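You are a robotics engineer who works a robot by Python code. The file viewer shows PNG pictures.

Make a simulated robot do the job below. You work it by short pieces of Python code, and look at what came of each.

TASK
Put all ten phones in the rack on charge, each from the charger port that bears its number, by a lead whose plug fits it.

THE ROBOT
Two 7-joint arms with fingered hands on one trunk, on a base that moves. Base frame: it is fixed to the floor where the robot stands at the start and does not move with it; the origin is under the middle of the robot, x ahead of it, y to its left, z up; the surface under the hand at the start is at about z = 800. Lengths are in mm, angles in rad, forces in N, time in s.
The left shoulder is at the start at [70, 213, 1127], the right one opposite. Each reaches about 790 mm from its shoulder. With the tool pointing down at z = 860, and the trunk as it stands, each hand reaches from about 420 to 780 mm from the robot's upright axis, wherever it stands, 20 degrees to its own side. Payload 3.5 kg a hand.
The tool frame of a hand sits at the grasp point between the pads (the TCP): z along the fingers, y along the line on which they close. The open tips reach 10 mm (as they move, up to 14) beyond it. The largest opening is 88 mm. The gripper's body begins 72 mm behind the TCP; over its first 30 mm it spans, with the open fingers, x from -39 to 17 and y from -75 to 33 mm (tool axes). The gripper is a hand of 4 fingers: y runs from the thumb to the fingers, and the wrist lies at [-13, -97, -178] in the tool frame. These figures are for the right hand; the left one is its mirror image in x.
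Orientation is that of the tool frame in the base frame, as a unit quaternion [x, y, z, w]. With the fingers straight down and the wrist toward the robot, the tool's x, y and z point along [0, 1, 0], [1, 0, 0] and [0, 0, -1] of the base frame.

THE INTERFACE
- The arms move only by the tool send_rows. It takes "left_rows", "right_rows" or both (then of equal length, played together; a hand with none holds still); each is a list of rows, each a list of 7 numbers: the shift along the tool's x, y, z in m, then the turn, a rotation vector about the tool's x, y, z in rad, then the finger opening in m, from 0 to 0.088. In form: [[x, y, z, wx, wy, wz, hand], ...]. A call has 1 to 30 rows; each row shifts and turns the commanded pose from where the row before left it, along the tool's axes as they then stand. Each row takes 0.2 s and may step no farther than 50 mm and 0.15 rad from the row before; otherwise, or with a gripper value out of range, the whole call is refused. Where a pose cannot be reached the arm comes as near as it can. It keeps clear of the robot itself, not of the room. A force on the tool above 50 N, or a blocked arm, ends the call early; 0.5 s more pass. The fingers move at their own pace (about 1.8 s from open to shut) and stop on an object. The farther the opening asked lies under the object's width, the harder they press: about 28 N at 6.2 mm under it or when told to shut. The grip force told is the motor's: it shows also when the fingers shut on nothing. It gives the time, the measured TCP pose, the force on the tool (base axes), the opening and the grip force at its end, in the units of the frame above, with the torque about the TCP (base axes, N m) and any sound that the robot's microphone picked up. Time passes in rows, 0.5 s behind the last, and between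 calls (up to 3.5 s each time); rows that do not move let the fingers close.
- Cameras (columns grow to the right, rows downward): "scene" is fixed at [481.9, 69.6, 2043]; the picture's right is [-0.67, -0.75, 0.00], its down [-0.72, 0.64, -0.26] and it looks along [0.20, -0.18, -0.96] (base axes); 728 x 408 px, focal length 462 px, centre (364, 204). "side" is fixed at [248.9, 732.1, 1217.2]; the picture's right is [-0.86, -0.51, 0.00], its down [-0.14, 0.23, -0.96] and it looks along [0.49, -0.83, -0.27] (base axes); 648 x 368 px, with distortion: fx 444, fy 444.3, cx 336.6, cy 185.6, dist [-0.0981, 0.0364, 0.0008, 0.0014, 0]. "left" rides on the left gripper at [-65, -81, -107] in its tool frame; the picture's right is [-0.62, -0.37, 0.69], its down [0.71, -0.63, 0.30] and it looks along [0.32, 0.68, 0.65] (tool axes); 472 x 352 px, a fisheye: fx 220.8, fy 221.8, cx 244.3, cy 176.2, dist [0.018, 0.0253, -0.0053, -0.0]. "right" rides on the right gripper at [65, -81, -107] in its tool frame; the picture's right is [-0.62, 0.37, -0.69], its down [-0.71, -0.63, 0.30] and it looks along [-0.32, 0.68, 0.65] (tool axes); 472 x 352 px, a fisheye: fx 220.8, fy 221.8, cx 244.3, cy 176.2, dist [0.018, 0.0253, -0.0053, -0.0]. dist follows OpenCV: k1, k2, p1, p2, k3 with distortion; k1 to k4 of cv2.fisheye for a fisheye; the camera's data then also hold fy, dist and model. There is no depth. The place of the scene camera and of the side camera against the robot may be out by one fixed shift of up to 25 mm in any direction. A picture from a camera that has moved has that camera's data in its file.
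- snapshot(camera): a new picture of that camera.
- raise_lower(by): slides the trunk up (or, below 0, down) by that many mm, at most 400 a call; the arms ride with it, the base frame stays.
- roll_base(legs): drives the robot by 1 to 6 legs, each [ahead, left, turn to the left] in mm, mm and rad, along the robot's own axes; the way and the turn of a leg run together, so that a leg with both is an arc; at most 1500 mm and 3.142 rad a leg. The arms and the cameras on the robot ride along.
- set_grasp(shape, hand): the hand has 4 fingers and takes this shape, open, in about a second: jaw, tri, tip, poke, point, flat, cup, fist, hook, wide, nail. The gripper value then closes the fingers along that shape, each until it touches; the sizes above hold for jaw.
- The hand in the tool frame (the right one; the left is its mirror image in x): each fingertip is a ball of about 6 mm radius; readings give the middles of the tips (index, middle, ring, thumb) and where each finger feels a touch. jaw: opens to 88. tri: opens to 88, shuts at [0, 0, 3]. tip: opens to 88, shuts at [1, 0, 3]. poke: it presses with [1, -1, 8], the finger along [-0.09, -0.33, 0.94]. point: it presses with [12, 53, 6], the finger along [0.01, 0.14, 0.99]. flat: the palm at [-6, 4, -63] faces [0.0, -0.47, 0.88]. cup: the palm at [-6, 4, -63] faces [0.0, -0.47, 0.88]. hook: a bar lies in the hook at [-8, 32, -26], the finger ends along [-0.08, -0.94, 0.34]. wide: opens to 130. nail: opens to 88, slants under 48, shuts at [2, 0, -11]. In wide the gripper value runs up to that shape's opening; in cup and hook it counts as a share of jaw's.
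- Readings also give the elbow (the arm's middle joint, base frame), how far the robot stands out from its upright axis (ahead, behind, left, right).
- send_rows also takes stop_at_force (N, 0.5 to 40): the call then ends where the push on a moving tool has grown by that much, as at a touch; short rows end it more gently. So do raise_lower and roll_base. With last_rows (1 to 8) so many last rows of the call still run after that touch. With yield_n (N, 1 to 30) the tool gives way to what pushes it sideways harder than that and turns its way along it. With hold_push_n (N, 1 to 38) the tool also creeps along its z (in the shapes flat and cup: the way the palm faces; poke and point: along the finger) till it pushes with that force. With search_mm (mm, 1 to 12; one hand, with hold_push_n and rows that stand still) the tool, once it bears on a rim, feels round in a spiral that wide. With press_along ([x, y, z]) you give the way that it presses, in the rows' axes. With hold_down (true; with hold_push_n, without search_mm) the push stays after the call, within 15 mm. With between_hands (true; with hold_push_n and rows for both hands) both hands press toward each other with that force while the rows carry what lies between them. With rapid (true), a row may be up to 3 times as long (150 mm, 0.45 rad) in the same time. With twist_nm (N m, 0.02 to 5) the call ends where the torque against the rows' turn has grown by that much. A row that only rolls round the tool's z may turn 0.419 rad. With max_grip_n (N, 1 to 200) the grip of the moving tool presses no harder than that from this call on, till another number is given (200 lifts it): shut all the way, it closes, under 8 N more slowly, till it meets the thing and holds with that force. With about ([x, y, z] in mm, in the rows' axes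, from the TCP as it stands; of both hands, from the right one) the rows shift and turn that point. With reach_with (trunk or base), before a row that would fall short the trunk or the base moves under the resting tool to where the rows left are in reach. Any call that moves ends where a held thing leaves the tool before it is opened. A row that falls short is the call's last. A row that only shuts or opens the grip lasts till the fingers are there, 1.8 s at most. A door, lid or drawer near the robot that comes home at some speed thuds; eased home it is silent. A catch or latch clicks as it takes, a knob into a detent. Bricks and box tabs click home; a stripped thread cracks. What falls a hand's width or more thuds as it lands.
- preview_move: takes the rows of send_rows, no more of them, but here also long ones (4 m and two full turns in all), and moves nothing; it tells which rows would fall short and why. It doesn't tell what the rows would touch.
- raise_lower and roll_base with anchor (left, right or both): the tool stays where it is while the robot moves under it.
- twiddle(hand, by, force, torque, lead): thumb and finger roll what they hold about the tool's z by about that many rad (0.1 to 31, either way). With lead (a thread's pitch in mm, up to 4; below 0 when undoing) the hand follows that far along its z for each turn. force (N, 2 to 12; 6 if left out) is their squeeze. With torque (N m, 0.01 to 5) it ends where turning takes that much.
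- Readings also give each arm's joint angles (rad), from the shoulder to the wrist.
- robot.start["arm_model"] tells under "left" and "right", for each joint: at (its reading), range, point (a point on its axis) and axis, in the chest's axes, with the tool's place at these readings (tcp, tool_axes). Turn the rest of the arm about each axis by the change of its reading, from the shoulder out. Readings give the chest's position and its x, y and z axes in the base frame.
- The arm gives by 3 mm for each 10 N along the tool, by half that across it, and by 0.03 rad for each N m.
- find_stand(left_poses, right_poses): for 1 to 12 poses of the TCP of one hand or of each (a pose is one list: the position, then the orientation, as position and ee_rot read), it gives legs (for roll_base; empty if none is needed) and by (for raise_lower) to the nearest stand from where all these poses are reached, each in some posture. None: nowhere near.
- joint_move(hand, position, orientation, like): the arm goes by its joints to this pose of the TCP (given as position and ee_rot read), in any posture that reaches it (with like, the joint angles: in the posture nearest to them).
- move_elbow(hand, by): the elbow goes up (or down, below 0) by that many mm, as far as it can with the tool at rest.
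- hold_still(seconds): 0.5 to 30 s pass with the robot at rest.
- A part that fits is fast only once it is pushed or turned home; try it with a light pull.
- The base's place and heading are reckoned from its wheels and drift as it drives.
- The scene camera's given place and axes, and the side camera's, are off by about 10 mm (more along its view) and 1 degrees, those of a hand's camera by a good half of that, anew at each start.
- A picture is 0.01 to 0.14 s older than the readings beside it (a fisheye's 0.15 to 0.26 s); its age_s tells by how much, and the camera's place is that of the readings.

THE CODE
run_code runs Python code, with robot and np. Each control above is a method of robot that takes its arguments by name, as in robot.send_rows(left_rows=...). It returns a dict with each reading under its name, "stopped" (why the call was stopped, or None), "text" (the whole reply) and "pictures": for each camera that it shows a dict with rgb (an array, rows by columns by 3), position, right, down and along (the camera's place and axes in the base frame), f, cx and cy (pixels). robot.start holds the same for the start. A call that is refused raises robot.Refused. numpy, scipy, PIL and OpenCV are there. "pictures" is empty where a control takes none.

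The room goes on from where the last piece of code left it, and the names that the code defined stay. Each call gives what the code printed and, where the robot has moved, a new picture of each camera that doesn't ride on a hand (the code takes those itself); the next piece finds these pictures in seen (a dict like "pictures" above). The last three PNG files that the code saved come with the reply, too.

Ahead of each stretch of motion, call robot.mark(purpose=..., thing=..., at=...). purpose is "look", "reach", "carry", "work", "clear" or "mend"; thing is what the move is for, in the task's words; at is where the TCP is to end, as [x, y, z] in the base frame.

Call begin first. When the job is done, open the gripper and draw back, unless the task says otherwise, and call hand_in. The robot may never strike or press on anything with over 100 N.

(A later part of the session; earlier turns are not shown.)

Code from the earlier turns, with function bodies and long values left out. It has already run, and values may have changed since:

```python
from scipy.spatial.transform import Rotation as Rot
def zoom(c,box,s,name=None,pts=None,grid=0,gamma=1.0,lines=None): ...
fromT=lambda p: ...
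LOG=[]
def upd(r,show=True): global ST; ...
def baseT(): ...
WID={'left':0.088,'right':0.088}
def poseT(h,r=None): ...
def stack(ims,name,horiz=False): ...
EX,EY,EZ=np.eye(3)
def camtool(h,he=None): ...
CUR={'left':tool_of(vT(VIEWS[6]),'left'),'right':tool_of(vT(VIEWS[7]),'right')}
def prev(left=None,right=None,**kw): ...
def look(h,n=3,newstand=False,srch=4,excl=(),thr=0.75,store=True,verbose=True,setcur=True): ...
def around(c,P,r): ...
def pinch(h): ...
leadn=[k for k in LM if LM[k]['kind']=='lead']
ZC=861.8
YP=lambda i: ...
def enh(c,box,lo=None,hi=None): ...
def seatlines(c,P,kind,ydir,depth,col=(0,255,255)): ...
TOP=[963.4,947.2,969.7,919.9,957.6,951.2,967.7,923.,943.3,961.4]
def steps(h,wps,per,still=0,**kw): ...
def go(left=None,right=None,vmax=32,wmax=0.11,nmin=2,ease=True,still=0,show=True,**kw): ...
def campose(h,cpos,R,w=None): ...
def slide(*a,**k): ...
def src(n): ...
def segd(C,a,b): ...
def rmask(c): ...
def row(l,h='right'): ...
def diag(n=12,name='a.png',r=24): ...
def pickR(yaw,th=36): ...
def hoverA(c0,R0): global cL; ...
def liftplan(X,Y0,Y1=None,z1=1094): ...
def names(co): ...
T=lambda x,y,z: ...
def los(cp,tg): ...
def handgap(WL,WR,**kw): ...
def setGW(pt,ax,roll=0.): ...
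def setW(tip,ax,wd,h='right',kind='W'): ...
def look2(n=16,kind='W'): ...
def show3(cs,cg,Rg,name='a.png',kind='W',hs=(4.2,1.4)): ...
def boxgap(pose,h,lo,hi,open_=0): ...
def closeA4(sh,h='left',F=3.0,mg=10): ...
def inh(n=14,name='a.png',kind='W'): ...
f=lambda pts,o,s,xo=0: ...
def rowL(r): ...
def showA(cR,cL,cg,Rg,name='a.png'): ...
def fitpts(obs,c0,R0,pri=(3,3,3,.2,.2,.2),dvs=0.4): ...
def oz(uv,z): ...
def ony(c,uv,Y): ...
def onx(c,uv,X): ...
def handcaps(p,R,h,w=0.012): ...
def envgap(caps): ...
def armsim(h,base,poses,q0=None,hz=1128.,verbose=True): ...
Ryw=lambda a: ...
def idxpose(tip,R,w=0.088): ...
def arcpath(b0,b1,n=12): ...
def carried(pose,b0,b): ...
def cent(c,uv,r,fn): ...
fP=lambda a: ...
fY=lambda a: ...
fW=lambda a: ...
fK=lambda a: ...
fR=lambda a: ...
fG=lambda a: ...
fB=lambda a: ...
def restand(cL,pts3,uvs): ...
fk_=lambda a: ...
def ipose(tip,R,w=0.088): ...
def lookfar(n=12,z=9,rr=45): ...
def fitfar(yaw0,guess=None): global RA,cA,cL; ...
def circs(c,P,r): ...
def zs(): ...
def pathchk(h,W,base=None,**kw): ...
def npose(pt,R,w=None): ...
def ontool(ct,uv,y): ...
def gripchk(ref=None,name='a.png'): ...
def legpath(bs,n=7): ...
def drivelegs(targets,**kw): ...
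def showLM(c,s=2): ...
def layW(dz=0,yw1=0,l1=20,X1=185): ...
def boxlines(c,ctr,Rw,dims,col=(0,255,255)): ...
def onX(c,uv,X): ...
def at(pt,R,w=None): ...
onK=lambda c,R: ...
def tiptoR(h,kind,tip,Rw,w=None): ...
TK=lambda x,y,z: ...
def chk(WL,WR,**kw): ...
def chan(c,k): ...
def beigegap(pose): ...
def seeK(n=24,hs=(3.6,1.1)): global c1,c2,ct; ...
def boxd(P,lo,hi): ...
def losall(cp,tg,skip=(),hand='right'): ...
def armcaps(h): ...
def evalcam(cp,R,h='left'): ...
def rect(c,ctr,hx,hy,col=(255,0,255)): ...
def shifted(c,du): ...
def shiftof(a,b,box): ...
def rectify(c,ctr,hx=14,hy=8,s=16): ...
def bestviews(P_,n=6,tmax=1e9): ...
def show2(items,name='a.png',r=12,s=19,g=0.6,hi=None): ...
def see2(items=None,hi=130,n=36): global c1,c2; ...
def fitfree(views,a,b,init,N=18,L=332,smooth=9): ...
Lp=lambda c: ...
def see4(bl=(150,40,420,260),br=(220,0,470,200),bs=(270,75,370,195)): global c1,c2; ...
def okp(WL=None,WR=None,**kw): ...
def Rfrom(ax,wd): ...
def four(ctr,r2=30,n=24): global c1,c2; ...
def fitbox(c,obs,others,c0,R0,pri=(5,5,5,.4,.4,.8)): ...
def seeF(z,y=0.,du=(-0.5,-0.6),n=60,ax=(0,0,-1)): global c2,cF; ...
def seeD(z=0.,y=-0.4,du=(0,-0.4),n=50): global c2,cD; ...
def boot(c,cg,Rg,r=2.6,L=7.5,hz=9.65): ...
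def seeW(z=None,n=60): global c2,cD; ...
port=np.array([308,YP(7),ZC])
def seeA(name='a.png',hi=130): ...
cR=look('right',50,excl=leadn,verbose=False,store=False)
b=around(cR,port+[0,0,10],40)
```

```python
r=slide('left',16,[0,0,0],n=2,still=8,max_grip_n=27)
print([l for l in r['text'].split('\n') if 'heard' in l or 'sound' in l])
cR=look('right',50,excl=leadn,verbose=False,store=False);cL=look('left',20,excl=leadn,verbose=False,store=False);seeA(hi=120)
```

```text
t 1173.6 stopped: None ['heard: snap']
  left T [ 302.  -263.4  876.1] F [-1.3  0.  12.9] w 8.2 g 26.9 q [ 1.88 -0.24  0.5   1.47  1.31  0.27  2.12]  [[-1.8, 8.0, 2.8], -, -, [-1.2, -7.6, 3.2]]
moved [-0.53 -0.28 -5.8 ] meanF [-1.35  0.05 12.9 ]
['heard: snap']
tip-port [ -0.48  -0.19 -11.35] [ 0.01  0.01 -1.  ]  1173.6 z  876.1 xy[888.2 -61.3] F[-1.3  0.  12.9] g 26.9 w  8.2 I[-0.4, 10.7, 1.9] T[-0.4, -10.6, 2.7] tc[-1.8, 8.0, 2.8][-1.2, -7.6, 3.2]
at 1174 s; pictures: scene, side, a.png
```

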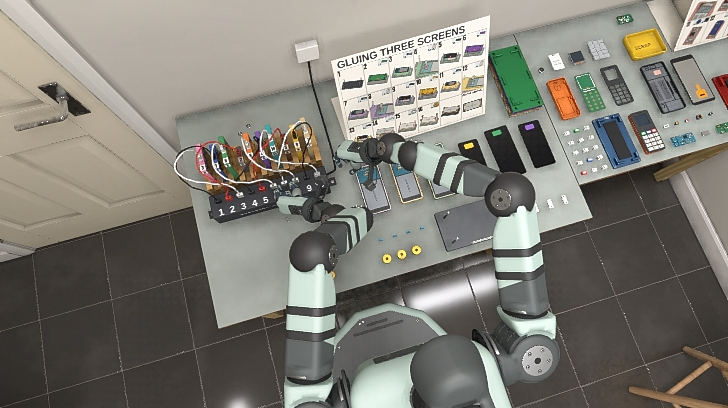

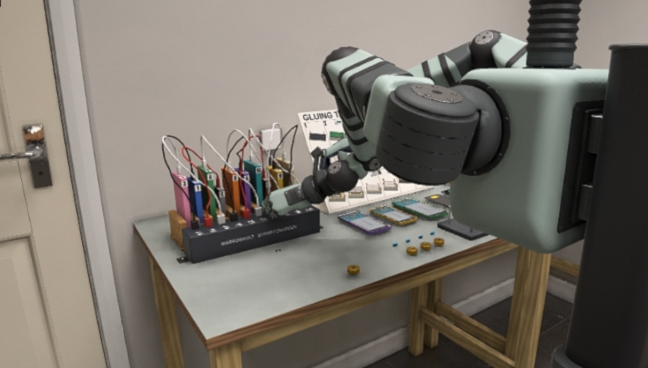

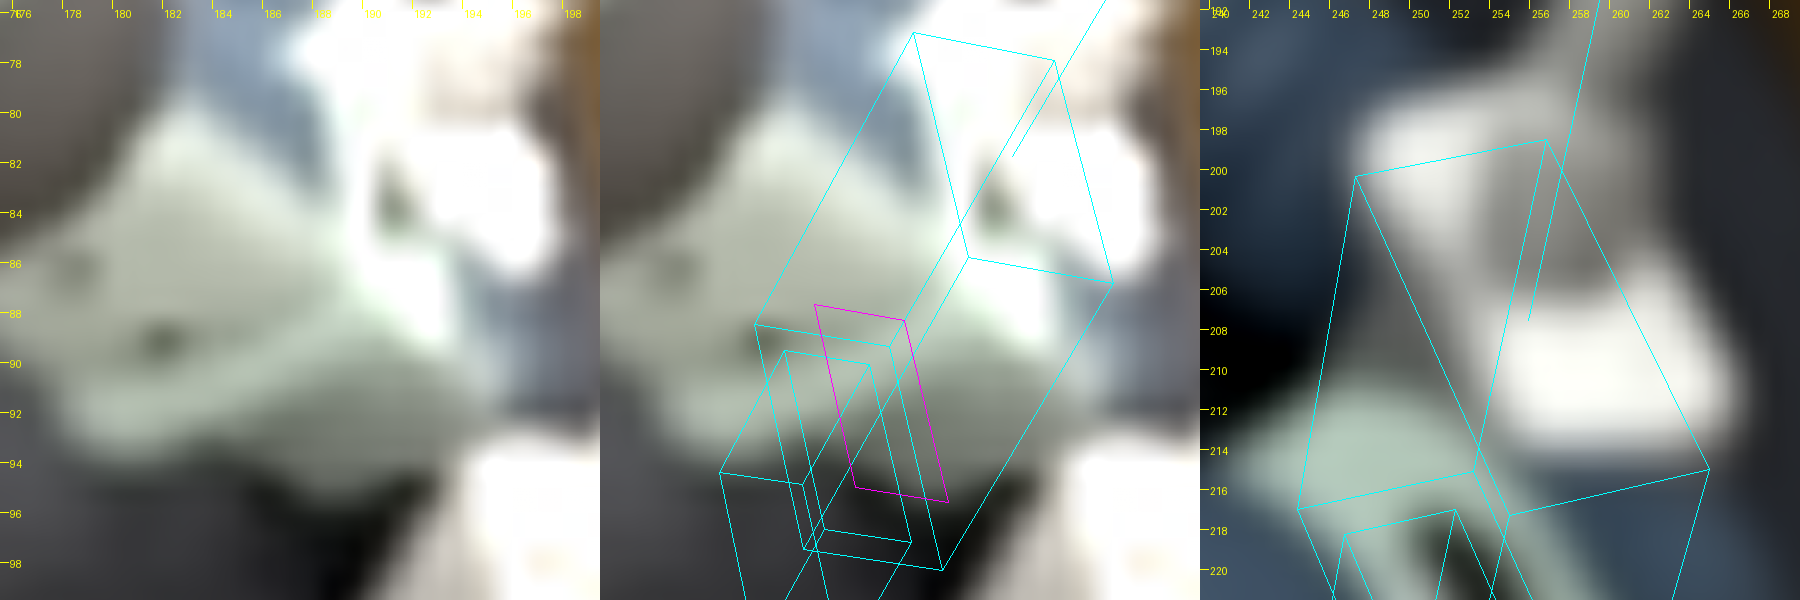

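```python
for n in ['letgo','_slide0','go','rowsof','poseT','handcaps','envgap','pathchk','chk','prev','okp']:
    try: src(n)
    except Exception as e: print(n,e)
print(CUR['left'],poseT('left'),WID)
print(r['text'])
```

```text
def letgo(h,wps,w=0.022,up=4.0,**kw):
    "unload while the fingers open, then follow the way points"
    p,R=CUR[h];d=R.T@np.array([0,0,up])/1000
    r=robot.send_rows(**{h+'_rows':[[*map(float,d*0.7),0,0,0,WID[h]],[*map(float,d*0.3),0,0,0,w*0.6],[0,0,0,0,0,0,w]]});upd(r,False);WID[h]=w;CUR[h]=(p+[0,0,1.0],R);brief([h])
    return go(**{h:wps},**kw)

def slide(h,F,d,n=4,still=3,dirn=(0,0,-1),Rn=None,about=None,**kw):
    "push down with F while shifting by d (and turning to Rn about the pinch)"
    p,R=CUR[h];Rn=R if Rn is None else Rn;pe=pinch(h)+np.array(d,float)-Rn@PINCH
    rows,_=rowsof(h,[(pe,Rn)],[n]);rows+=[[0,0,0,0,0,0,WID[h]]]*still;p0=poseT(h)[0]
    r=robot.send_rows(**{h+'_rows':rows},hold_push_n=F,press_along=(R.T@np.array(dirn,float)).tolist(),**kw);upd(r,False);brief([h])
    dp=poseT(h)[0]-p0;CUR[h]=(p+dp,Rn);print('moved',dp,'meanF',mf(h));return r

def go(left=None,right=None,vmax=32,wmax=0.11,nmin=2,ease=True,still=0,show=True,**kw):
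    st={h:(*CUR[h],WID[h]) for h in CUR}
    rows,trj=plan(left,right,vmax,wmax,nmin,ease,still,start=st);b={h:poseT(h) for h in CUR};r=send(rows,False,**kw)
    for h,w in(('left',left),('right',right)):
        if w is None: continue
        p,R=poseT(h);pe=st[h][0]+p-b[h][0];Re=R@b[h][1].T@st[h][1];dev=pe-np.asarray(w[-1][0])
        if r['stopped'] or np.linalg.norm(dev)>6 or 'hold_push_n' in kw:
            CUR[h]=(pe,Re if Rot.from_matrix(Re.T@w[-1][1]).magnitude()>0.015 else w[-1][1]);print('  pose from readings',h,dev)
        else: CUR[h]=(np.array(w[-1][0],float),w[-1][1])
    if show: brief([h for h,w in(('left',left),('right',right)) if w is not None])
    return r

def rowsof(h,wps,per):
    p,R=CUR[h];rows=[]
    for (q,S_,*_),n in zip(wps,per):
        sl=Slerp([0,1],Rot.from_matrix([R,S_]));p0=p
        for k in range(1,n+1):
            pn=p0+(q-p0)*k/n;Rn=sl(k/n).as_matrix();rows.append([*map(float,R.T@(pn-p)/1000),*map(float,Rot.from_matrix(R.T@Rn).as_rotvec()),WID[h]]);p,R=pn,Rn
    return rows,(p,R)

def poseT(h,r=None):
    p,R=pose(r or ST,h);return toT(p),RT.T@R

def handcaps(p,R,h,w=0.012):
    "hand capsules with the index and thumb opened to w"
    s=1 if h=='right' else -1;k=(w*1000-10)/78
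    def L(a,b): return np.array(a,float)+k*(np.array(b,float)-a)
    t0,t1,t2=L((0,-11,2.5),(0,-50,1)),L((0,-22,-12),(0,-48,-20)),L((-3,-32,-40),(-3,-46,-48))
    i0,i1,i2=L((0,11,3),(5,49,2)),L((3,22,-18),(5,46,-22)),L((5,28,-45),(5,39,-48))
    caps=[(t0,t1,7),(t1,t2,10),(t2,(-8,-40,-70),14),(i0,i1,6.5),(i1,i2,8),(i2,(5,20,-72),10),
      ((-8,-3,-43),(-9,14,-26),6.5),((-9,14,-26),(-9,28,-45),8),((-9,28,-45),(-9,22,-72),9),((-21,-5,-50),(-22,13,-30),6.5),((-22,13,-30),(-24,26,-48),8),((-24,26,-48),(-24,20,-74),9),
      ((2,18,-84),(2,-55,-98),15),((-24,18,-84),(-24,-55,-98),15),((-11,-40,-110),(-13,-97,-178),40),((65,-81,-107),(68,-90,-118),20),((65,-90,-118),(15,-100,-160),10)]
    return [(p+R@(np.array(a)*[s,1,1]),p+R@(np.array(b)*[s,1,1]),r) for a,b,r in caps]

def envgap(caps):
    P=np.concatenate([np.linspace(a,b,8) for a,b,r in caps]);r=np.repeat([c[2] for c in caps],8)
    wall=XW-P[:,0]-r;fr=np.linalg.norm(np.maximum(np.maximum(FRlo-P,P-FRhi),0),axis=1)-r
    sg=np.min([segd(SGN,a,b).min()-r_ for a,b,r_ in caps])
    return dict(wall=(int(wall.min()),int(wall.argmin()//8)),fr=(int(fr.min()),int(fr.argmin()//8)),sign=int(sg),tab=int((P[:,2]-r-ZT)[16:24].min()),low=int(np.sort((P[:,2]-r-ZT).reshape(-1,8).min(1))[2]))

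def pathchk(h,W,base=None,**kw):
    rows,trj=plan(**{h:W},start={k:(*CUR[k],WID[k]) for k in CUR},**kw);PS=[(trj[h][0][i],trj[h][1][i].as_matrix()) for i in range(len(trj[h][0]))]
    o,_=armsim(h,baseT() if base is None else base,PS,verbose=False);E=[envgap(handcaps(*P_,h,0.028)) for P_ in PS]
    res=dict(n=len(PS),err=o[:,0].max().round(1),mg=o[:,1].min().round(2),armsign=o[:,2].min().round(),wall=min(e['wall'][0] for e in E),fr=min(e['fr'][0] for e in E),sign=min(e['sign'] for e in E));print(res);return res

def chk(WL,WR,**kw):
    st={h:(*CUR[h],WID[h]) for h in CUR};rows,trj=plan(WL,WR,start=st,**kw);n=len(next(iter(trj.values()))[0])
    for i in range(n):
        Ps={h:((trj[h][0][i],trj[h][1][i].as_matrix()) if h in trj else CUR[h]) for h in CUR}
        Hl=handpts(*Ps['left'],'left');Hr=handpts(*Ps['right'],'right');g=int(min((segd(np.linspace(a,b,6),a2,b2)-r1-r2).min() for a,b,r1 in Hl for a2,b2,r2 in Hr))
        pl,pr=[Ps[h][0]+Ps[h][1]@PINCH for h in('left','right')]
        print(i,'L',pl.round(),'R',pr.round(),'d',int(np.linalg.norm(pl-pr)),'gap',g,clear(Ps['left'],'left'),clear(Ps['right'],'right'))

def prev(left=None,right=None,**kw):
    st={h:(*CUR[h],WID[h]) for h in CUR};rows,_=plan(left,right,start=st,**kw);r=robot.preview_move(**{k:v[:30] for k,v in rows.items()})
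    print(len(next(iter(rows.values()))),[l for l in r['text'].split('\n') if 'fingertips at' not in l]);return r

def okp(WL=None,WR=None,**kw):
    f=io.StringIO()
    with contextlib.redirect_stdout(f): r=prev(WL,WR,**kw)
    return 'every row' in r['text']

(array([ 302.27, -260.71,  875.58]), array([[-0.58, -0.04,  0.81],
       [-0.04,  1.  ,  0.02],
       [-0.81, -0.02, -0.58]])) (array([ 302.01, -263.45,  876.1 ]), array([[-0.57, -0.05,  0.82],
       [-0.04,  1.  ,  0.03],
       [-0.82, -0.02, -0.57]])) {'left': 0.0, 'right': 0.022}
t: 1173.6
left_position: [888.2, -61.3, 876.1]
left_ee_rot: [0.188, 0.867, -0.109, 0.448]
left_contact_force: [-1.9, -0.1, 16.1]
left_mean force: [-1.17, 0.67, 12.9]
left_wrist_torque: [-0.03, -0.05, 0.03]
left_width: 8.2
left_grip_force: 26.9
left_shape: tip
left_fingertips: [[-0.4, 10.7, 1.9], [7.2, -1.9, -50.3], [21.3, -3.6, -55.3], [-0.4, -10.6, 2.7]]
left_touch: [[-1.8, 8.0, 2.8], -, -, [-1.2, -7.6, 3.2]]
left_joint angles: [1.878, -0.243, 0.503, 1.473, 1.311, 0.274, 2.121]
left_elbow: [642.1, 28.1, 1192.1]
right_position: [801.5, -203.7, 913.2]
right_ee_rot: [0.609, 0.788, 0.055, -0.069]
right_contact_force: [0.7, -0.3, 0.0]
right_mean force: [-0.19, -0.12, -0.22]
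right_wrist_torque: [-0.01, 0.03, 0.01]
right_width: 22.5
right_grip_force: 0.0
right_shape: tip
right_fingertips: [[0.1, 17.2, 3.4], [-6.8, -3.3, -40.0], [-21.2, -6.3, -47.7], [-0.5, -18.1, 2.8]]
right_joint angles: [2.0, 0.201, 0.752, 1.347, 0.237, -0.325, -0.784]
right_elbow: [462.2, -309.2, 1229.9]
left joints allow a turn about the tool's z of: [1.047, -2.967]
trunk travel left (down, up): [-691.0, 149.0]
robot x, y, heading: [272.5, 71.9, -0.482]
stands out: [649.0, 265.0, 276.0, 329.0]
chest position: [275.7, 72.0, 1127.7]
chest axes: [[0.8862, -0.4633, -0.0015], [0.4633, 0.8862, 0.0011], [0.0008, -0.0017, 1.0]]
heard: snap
at 1174 s; pictures: none, as the robot has not moved
```

```python
p,R=CUR['left']
robot.mark(purpose='clear',thing='large plug of the white lead in port 7',at=fromT(p-R[:,2]*45+[0,0,8]).tolist())
d=R.T@np.array([0,0,9.0])/1000;w=0.019
r=robot.send_rows(left_rows=[[*map(float,d*0.6),0,0,0,0.0],[*map(float,d*0.4),0,0,0,w*0.7],[0,0,0,0,0,0,w],[0,0,0,0,0,0,w]]);upd(r,False);WID['left']=w
print([l for l in r['text'].split('\n') if 'heard' in l]);print(row(LOG[-1],'left'))
pm,Rm=poseT('left');CUR['left']=(p+(pm-np.array([302.01,-263.45,876.1])),R);print(CUR['left'][0])
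cR=look('right',50,excl=leadn,verbose=False,store=False);cL=look('left',20,excl=leadn,verbose=False,store=False)
b=around(cR,port+[0,0,10],35);b2=(205,170,305,270)
stack([zoom(enh(cR,b,lo=5,hi=220),b,10,gamma=0.7),zoom(enh(cL,b2),b2,7,gamma=0.8)],'a.png',True)
```

```text
[]
 1175.3 z  876.4 xy[889.2 -60.9] F[-0.8  1.5  0.2] g  0.1 w 21.1 I[-1.5, 14.6, 3.1] T[-1.0, -15.2, 2.0] tc[-2.5, 22.0, 0.8][-3.5, -21.9, -0.1]
[ 302.97 -259.88  875.88]
at 1175 s; pictures: scene, side, a.png
```

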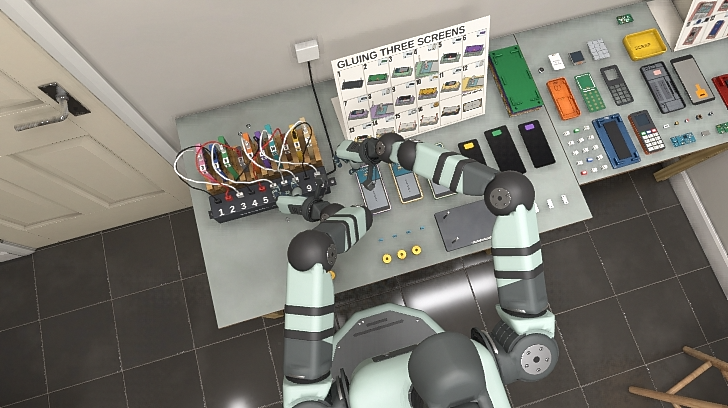

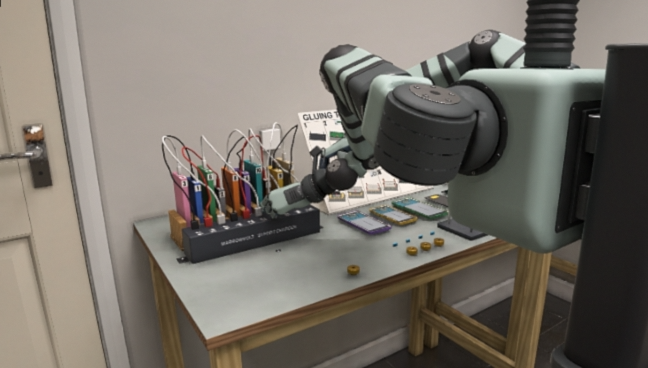

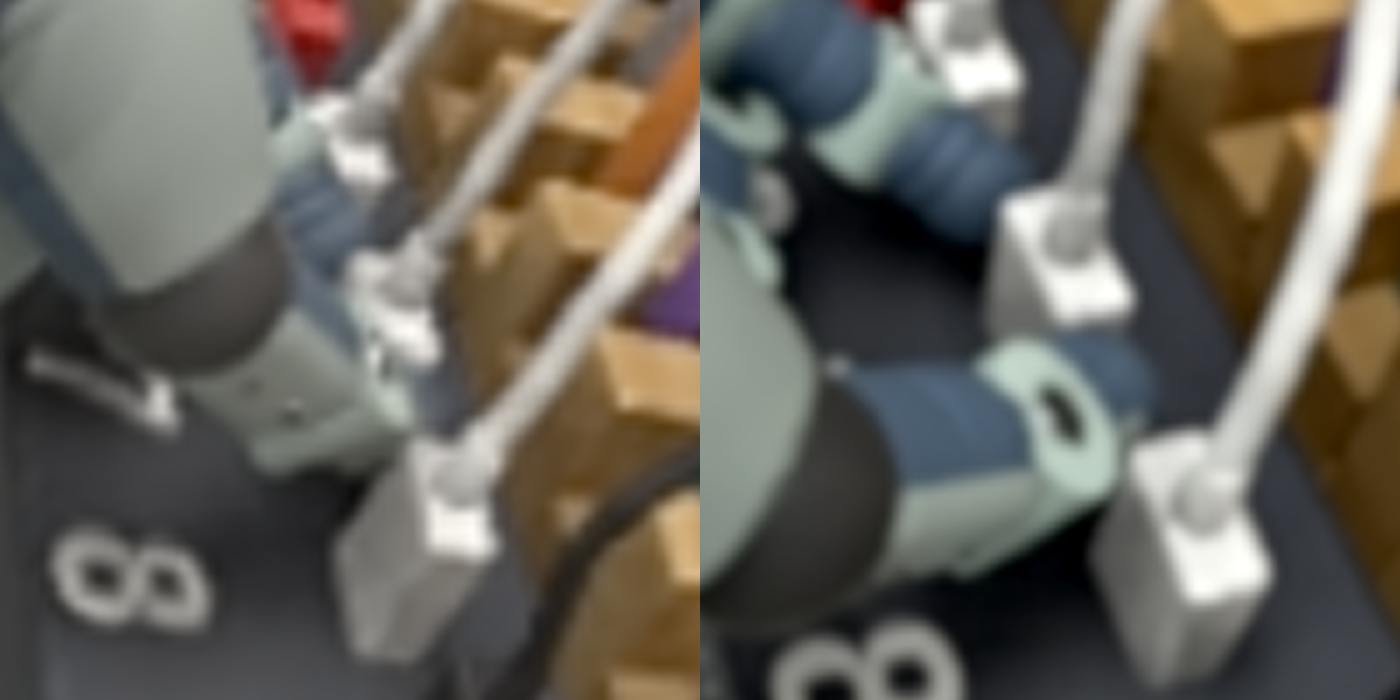

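```python
p,R=CUR['left']
r=steps('left',[(p+[-10,-0.5,4],R),(p+[-40,-1,22],R)],[2,3],stop_at_force=3)
print(row(LOG[-1],'left'))
cR=look('right',50,excl=leadn,verbose=False,store=False);cL=look('left',20,excl=leadn,verbose=False,store=False)
def SL(c,ii): 
    L=[]
    for i in ii: L+=seatlines(c,np.array([308,YP(i),ZC]),'A',EY,8.5)
    return L
b=around(cR,port+[0,-20,10],50);b2=around(cL,port+[0,10,10],70)
stack([zoom(enh(cR,b,lo=5,hi=220),b,9,gamma=0.7,lines=SL(cR,range(1,11))),zoom(enh(cL,b2),b2,6,gamma=0.8,lines=SL(cL,range(1,11)))],'a.png',True)
```

```text
t 1177.5 stopped None [] cmd [-40.  -1.  22.] read [-41.45  -0.87  24.  ] F [-0.46  0.89 -0.8 ] g 0.0 None
 1177.5 z  900.4 xy[852.1 -42.4] F[-0.5  0.9 -0.8] g  0.0 w 19.2 I[0.1, 16.2, 2.7] T[0.3, -16.0, 3.1] tcNoneNone
at 1177 s; pictures: scene, side, a.png
```

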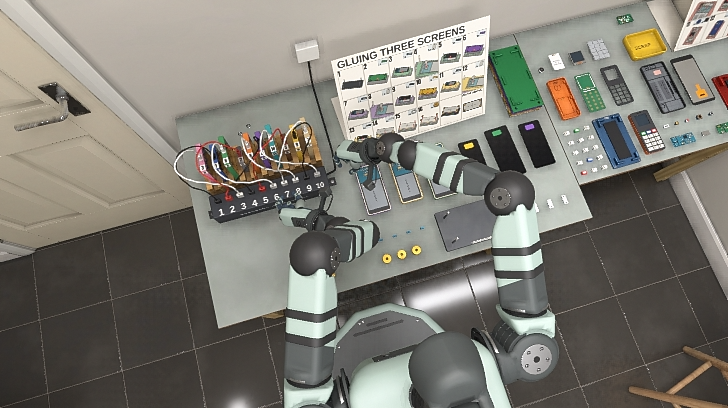

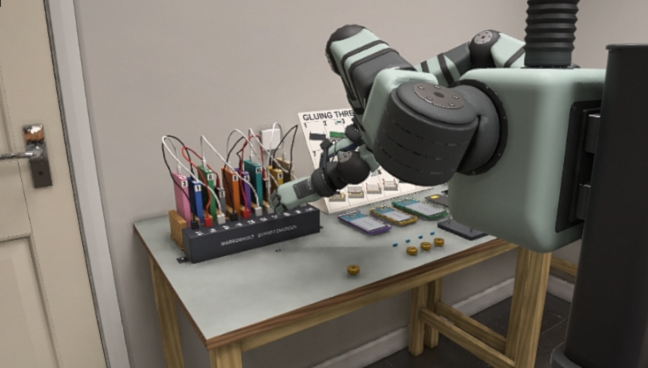

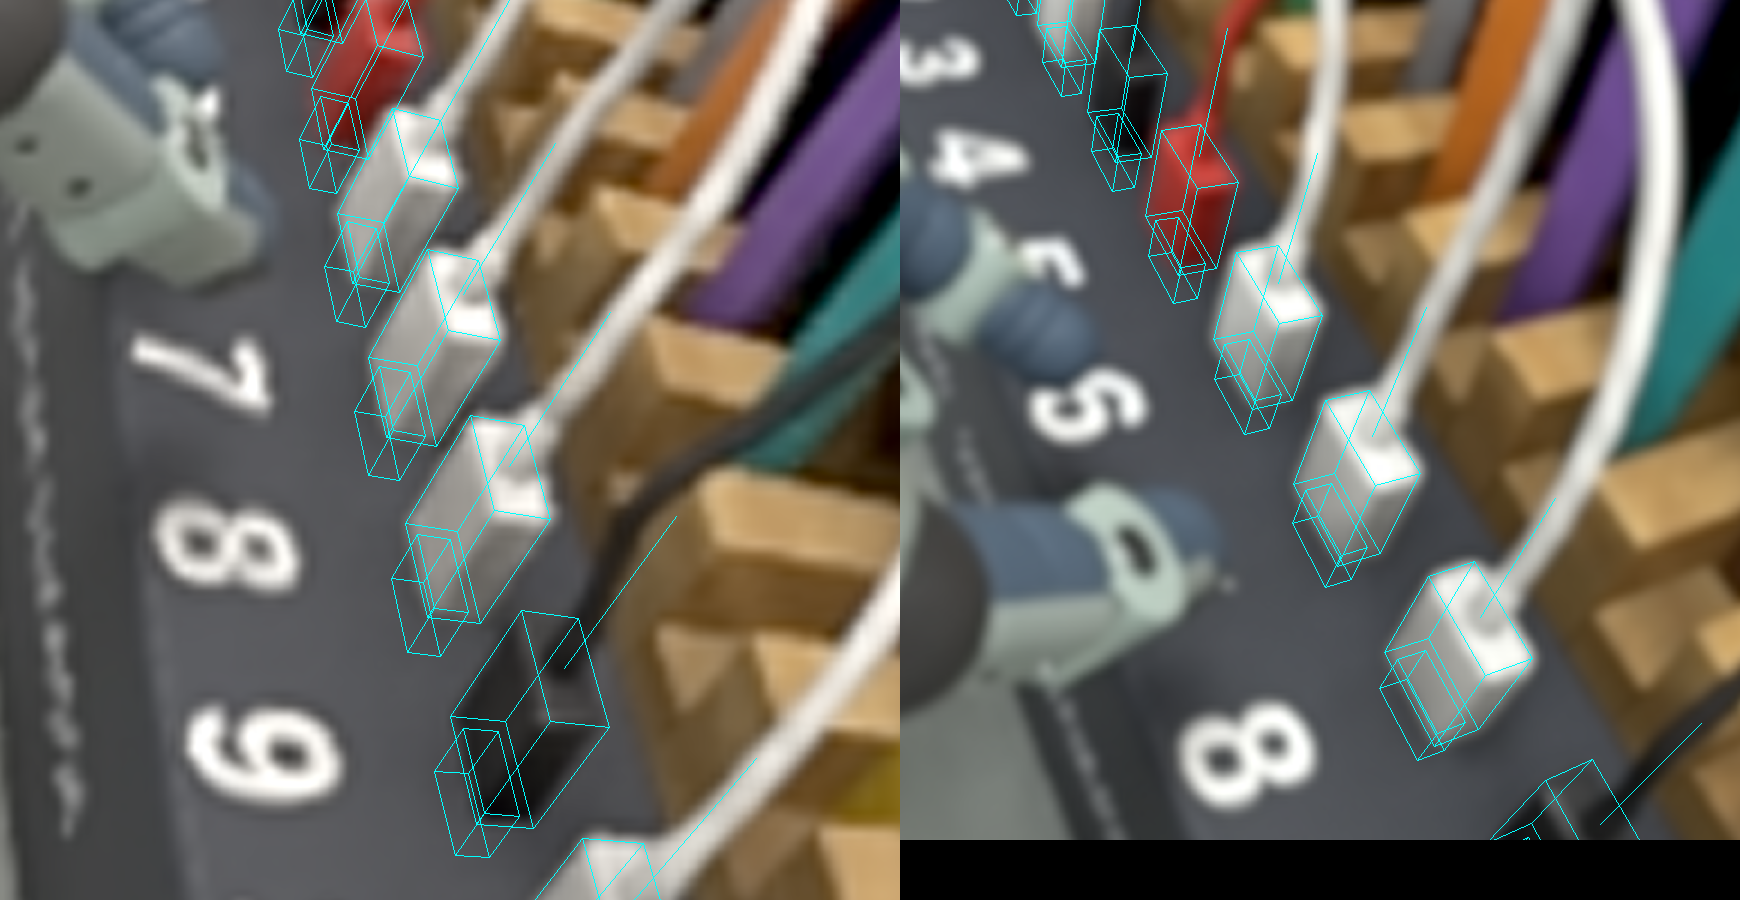

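```python
stack([zoom(cL,(0,0,472,352),2,gamma=0.8),zoom(cR,(0,0,472,352),2,gamma=0.8)],'a.png',True)
print(CUR['right'],pinch('right'),CUR['left'],pinch('left'),baseT())
print(campose('right',*CUR['right']) if False else '')
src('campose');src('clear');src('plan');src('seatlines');print(TOP)
```

```text
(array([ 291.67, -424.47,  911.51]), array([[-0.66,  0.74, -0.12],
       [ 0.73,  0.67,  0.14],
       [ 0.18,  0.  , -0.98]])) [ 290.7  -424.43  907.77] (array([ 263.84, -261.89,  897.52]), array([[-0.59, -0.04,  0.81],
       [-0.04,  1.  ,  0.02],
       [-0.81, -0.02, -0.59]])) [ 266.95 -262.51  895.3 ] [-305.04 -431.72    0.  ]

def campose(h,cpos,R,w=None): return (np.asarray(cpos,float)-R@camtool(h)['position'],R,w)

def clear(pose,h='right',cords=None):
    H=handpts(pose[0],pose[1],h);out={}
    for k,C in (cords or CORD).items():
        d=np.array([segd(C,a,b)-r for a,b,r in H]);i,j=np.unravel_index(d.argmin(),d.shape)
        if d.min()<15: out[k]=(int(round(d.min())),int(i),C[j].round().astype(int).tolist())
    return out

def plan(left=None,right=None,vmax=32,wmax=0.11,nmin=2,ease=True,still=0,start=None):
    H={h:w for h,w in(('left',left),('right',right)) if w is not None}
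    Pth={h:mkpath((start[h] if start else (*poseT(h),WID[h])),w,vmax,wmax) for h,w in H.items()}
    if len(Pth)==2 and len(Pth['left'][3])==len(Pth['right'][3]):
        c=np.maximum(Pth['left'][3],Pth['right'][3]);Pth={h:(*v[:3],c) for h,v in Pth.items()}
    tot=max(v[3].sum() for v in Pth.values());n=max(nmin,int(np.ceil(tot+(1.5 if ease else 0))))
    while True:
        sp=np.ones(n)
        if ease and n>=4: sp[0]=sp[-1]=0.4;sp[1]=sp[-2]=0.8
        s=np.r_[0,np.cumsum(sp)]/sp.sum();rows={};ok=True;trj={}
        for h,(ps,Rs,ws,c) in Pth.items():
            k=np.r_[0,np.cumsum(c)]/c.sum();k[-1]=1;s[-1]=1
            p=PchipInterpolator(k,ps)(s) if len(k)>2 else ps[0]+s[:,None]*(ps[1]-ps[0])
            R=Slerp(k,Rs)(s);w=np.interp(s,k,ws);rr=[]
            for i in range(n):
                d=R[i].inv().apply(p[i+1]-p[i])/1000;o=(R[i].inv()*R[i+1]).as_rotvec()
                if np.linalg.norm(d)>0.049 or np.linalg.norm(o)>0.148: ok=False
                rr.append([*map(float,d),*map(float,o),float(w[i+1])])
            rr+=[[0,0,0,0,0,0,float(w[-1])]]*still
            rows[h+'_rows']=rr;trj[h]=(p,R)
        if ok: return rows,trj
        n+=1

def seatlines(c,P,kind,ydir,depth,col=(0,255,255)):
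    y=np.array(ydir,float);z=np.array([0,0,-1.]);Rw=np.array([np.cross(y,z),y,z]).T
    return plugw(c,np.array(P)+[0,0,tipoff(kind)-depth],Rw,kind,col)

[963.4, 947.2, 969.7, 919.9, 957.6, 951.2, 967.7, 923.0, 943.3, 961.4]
at 1177 s; pictures: a.png
```

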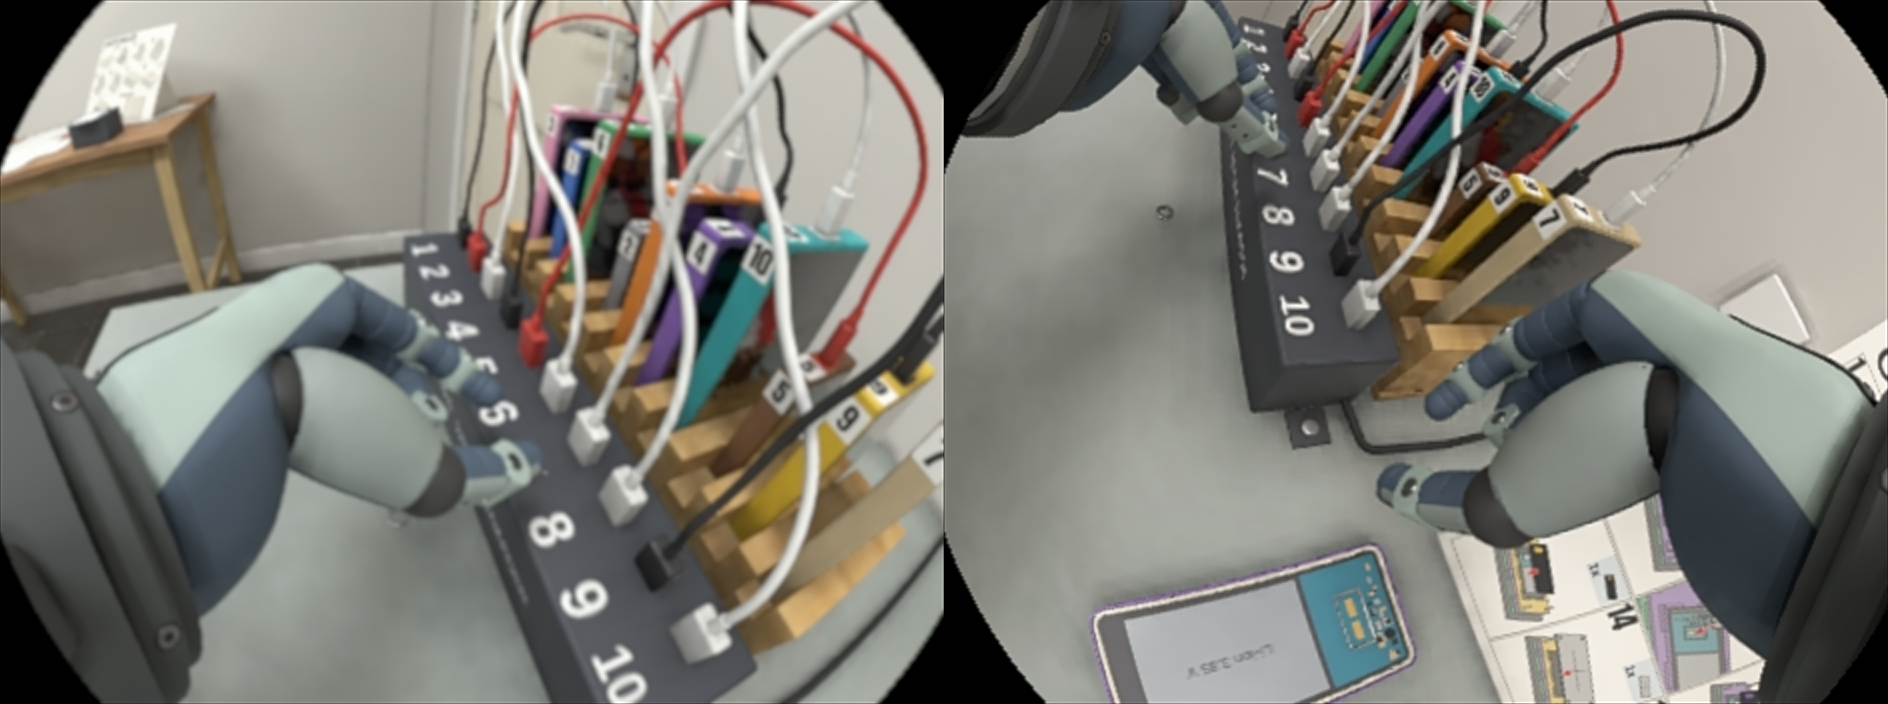

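```python
pL,RL=CUR['left'];pR,RR=CUR['right']
def Rzd(a): return Rot.from_euler('z',a,degrees=True).as_matrix()
def Ryd(a): return Rot.from_euler('y',a,degrees=True).as_matrix()
WL=[(np.array([222,-245,922.]),Rzd(-8)@RL,0.03),(np.array([175,-150,965.]),Rzd(-32)@RL,0.07)]
WR=[(np.array([262,-445,945.]),Rzd(-4)@RR,0.03),(np.array([185,-480,1000.]),Ryd(-15)@Rzd(-15)@RR,0.07)]
r_=prev(WL,WR);chk(WL,WR);pathchk('right',WR);pathchk('left',WL)
for h,W in(('left',WL),('right',WR)):
    ct=camtool(h);p,R,_=W[-1];print(h,p+R@ct['position'],R@ct['along'])
```

```text
7 ['every row is in reach']
0 L [ 267. -263.  895.] R [ 291. -424.  908.] d 164 gap 55 {} {}
1 L [ 255. -260.  902.] R [ 283. -430.  917.] d 173 gap 63 {} {}
2 L [ 233. -251.  914.] R [ 269. -440.  934.] d 193 gap 84 {} {}
3 L [ 214. -237.  928.] R [ 250. -451.  952.] d 218 gap 112 {} {}
4 L [ 198. -216.  940.] R [ 230. -461.  968.] d 248 gap 146 {} {}
5 L [ 186. -190.  951.] R [ 210. -471.  982.] d 282 gap 186 {} {}
6 L [ 179. -166.  959.] R [ 193. -477.  992.] d 313 gap 221 {} {}
7 L [ 177. -152.  963.] R [ 185. -480.  996.] d 329 gap 239 {} {}
{'n': 8, 'err': np.float64(0.0), 'mg': np.float64(0.34), 'armsign': np.float64(188.0), 'wall': 270, 'fr': 458, 'sign': 92}
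{'n': 8, 'err': np.float64(0.0), 'mg': np.float64(0.05), 'armsign': np.float64(273.0), 'wall': 342, 'fr': 604, 'sign': 212}
left [  92.58 -196.97 1081.82] [ 0.62  0.41 -0.67]
right [  68.27 -477.86 1085.8 ] [ 0.86  0.14 -0.5 ]
at 1177 s; pictures: scene, side
```

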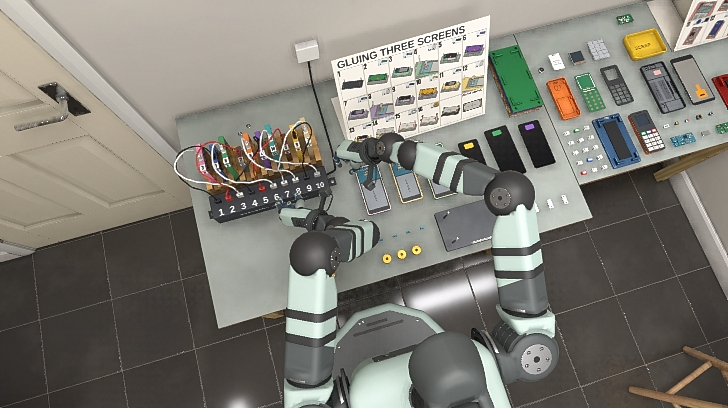

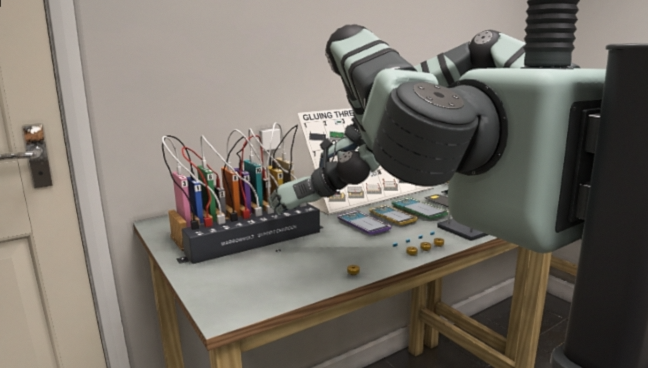

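```python
WL=[(np.array([222,-243,922.]),Rzd(-8)@RL,0.03),(np.array([180,-128,972.]),Rzd(-32)@RL,0.07)]
assert okp(WL,WR)
robot.mark(purpose='clear',thing='both hands away from the charger and the rack',at=fromT(WL[-1][0]).tolist())
r=go(WL,WR,still=1);print([l for l in r['text'].split('\n') if 'heard' in l])
cR=look('right',30,excl=leadn,verbose=False,store=False);cL=look('left',30,excl=leadn,verbose=False,store=False)
stack([zoom(cL,(0,0,472,352),2,gamma=0.8),zoom(cR,(0,0,472,352),2,gamma=0.8)],'a.png',True)
```

```text
t 1180.4 stopped: None []
  left T [ 179.6 -131.3  974.4] F [ 0.3  0.1 -0.2] w 71.4 g 0.0 q [2.69 0.89 0.12 2.46 0.5  0.94 0.8 ] 
  right T [ 187.1 -482.4 1001. ] F [ 1.   1.  -0.3] w 70.3 g 0.2 q [ 2.46  0.5   0.75  2.2   0.42  0.3  -0.49] 
[]
at 1180 s; pictures: scene, side, a.png
```

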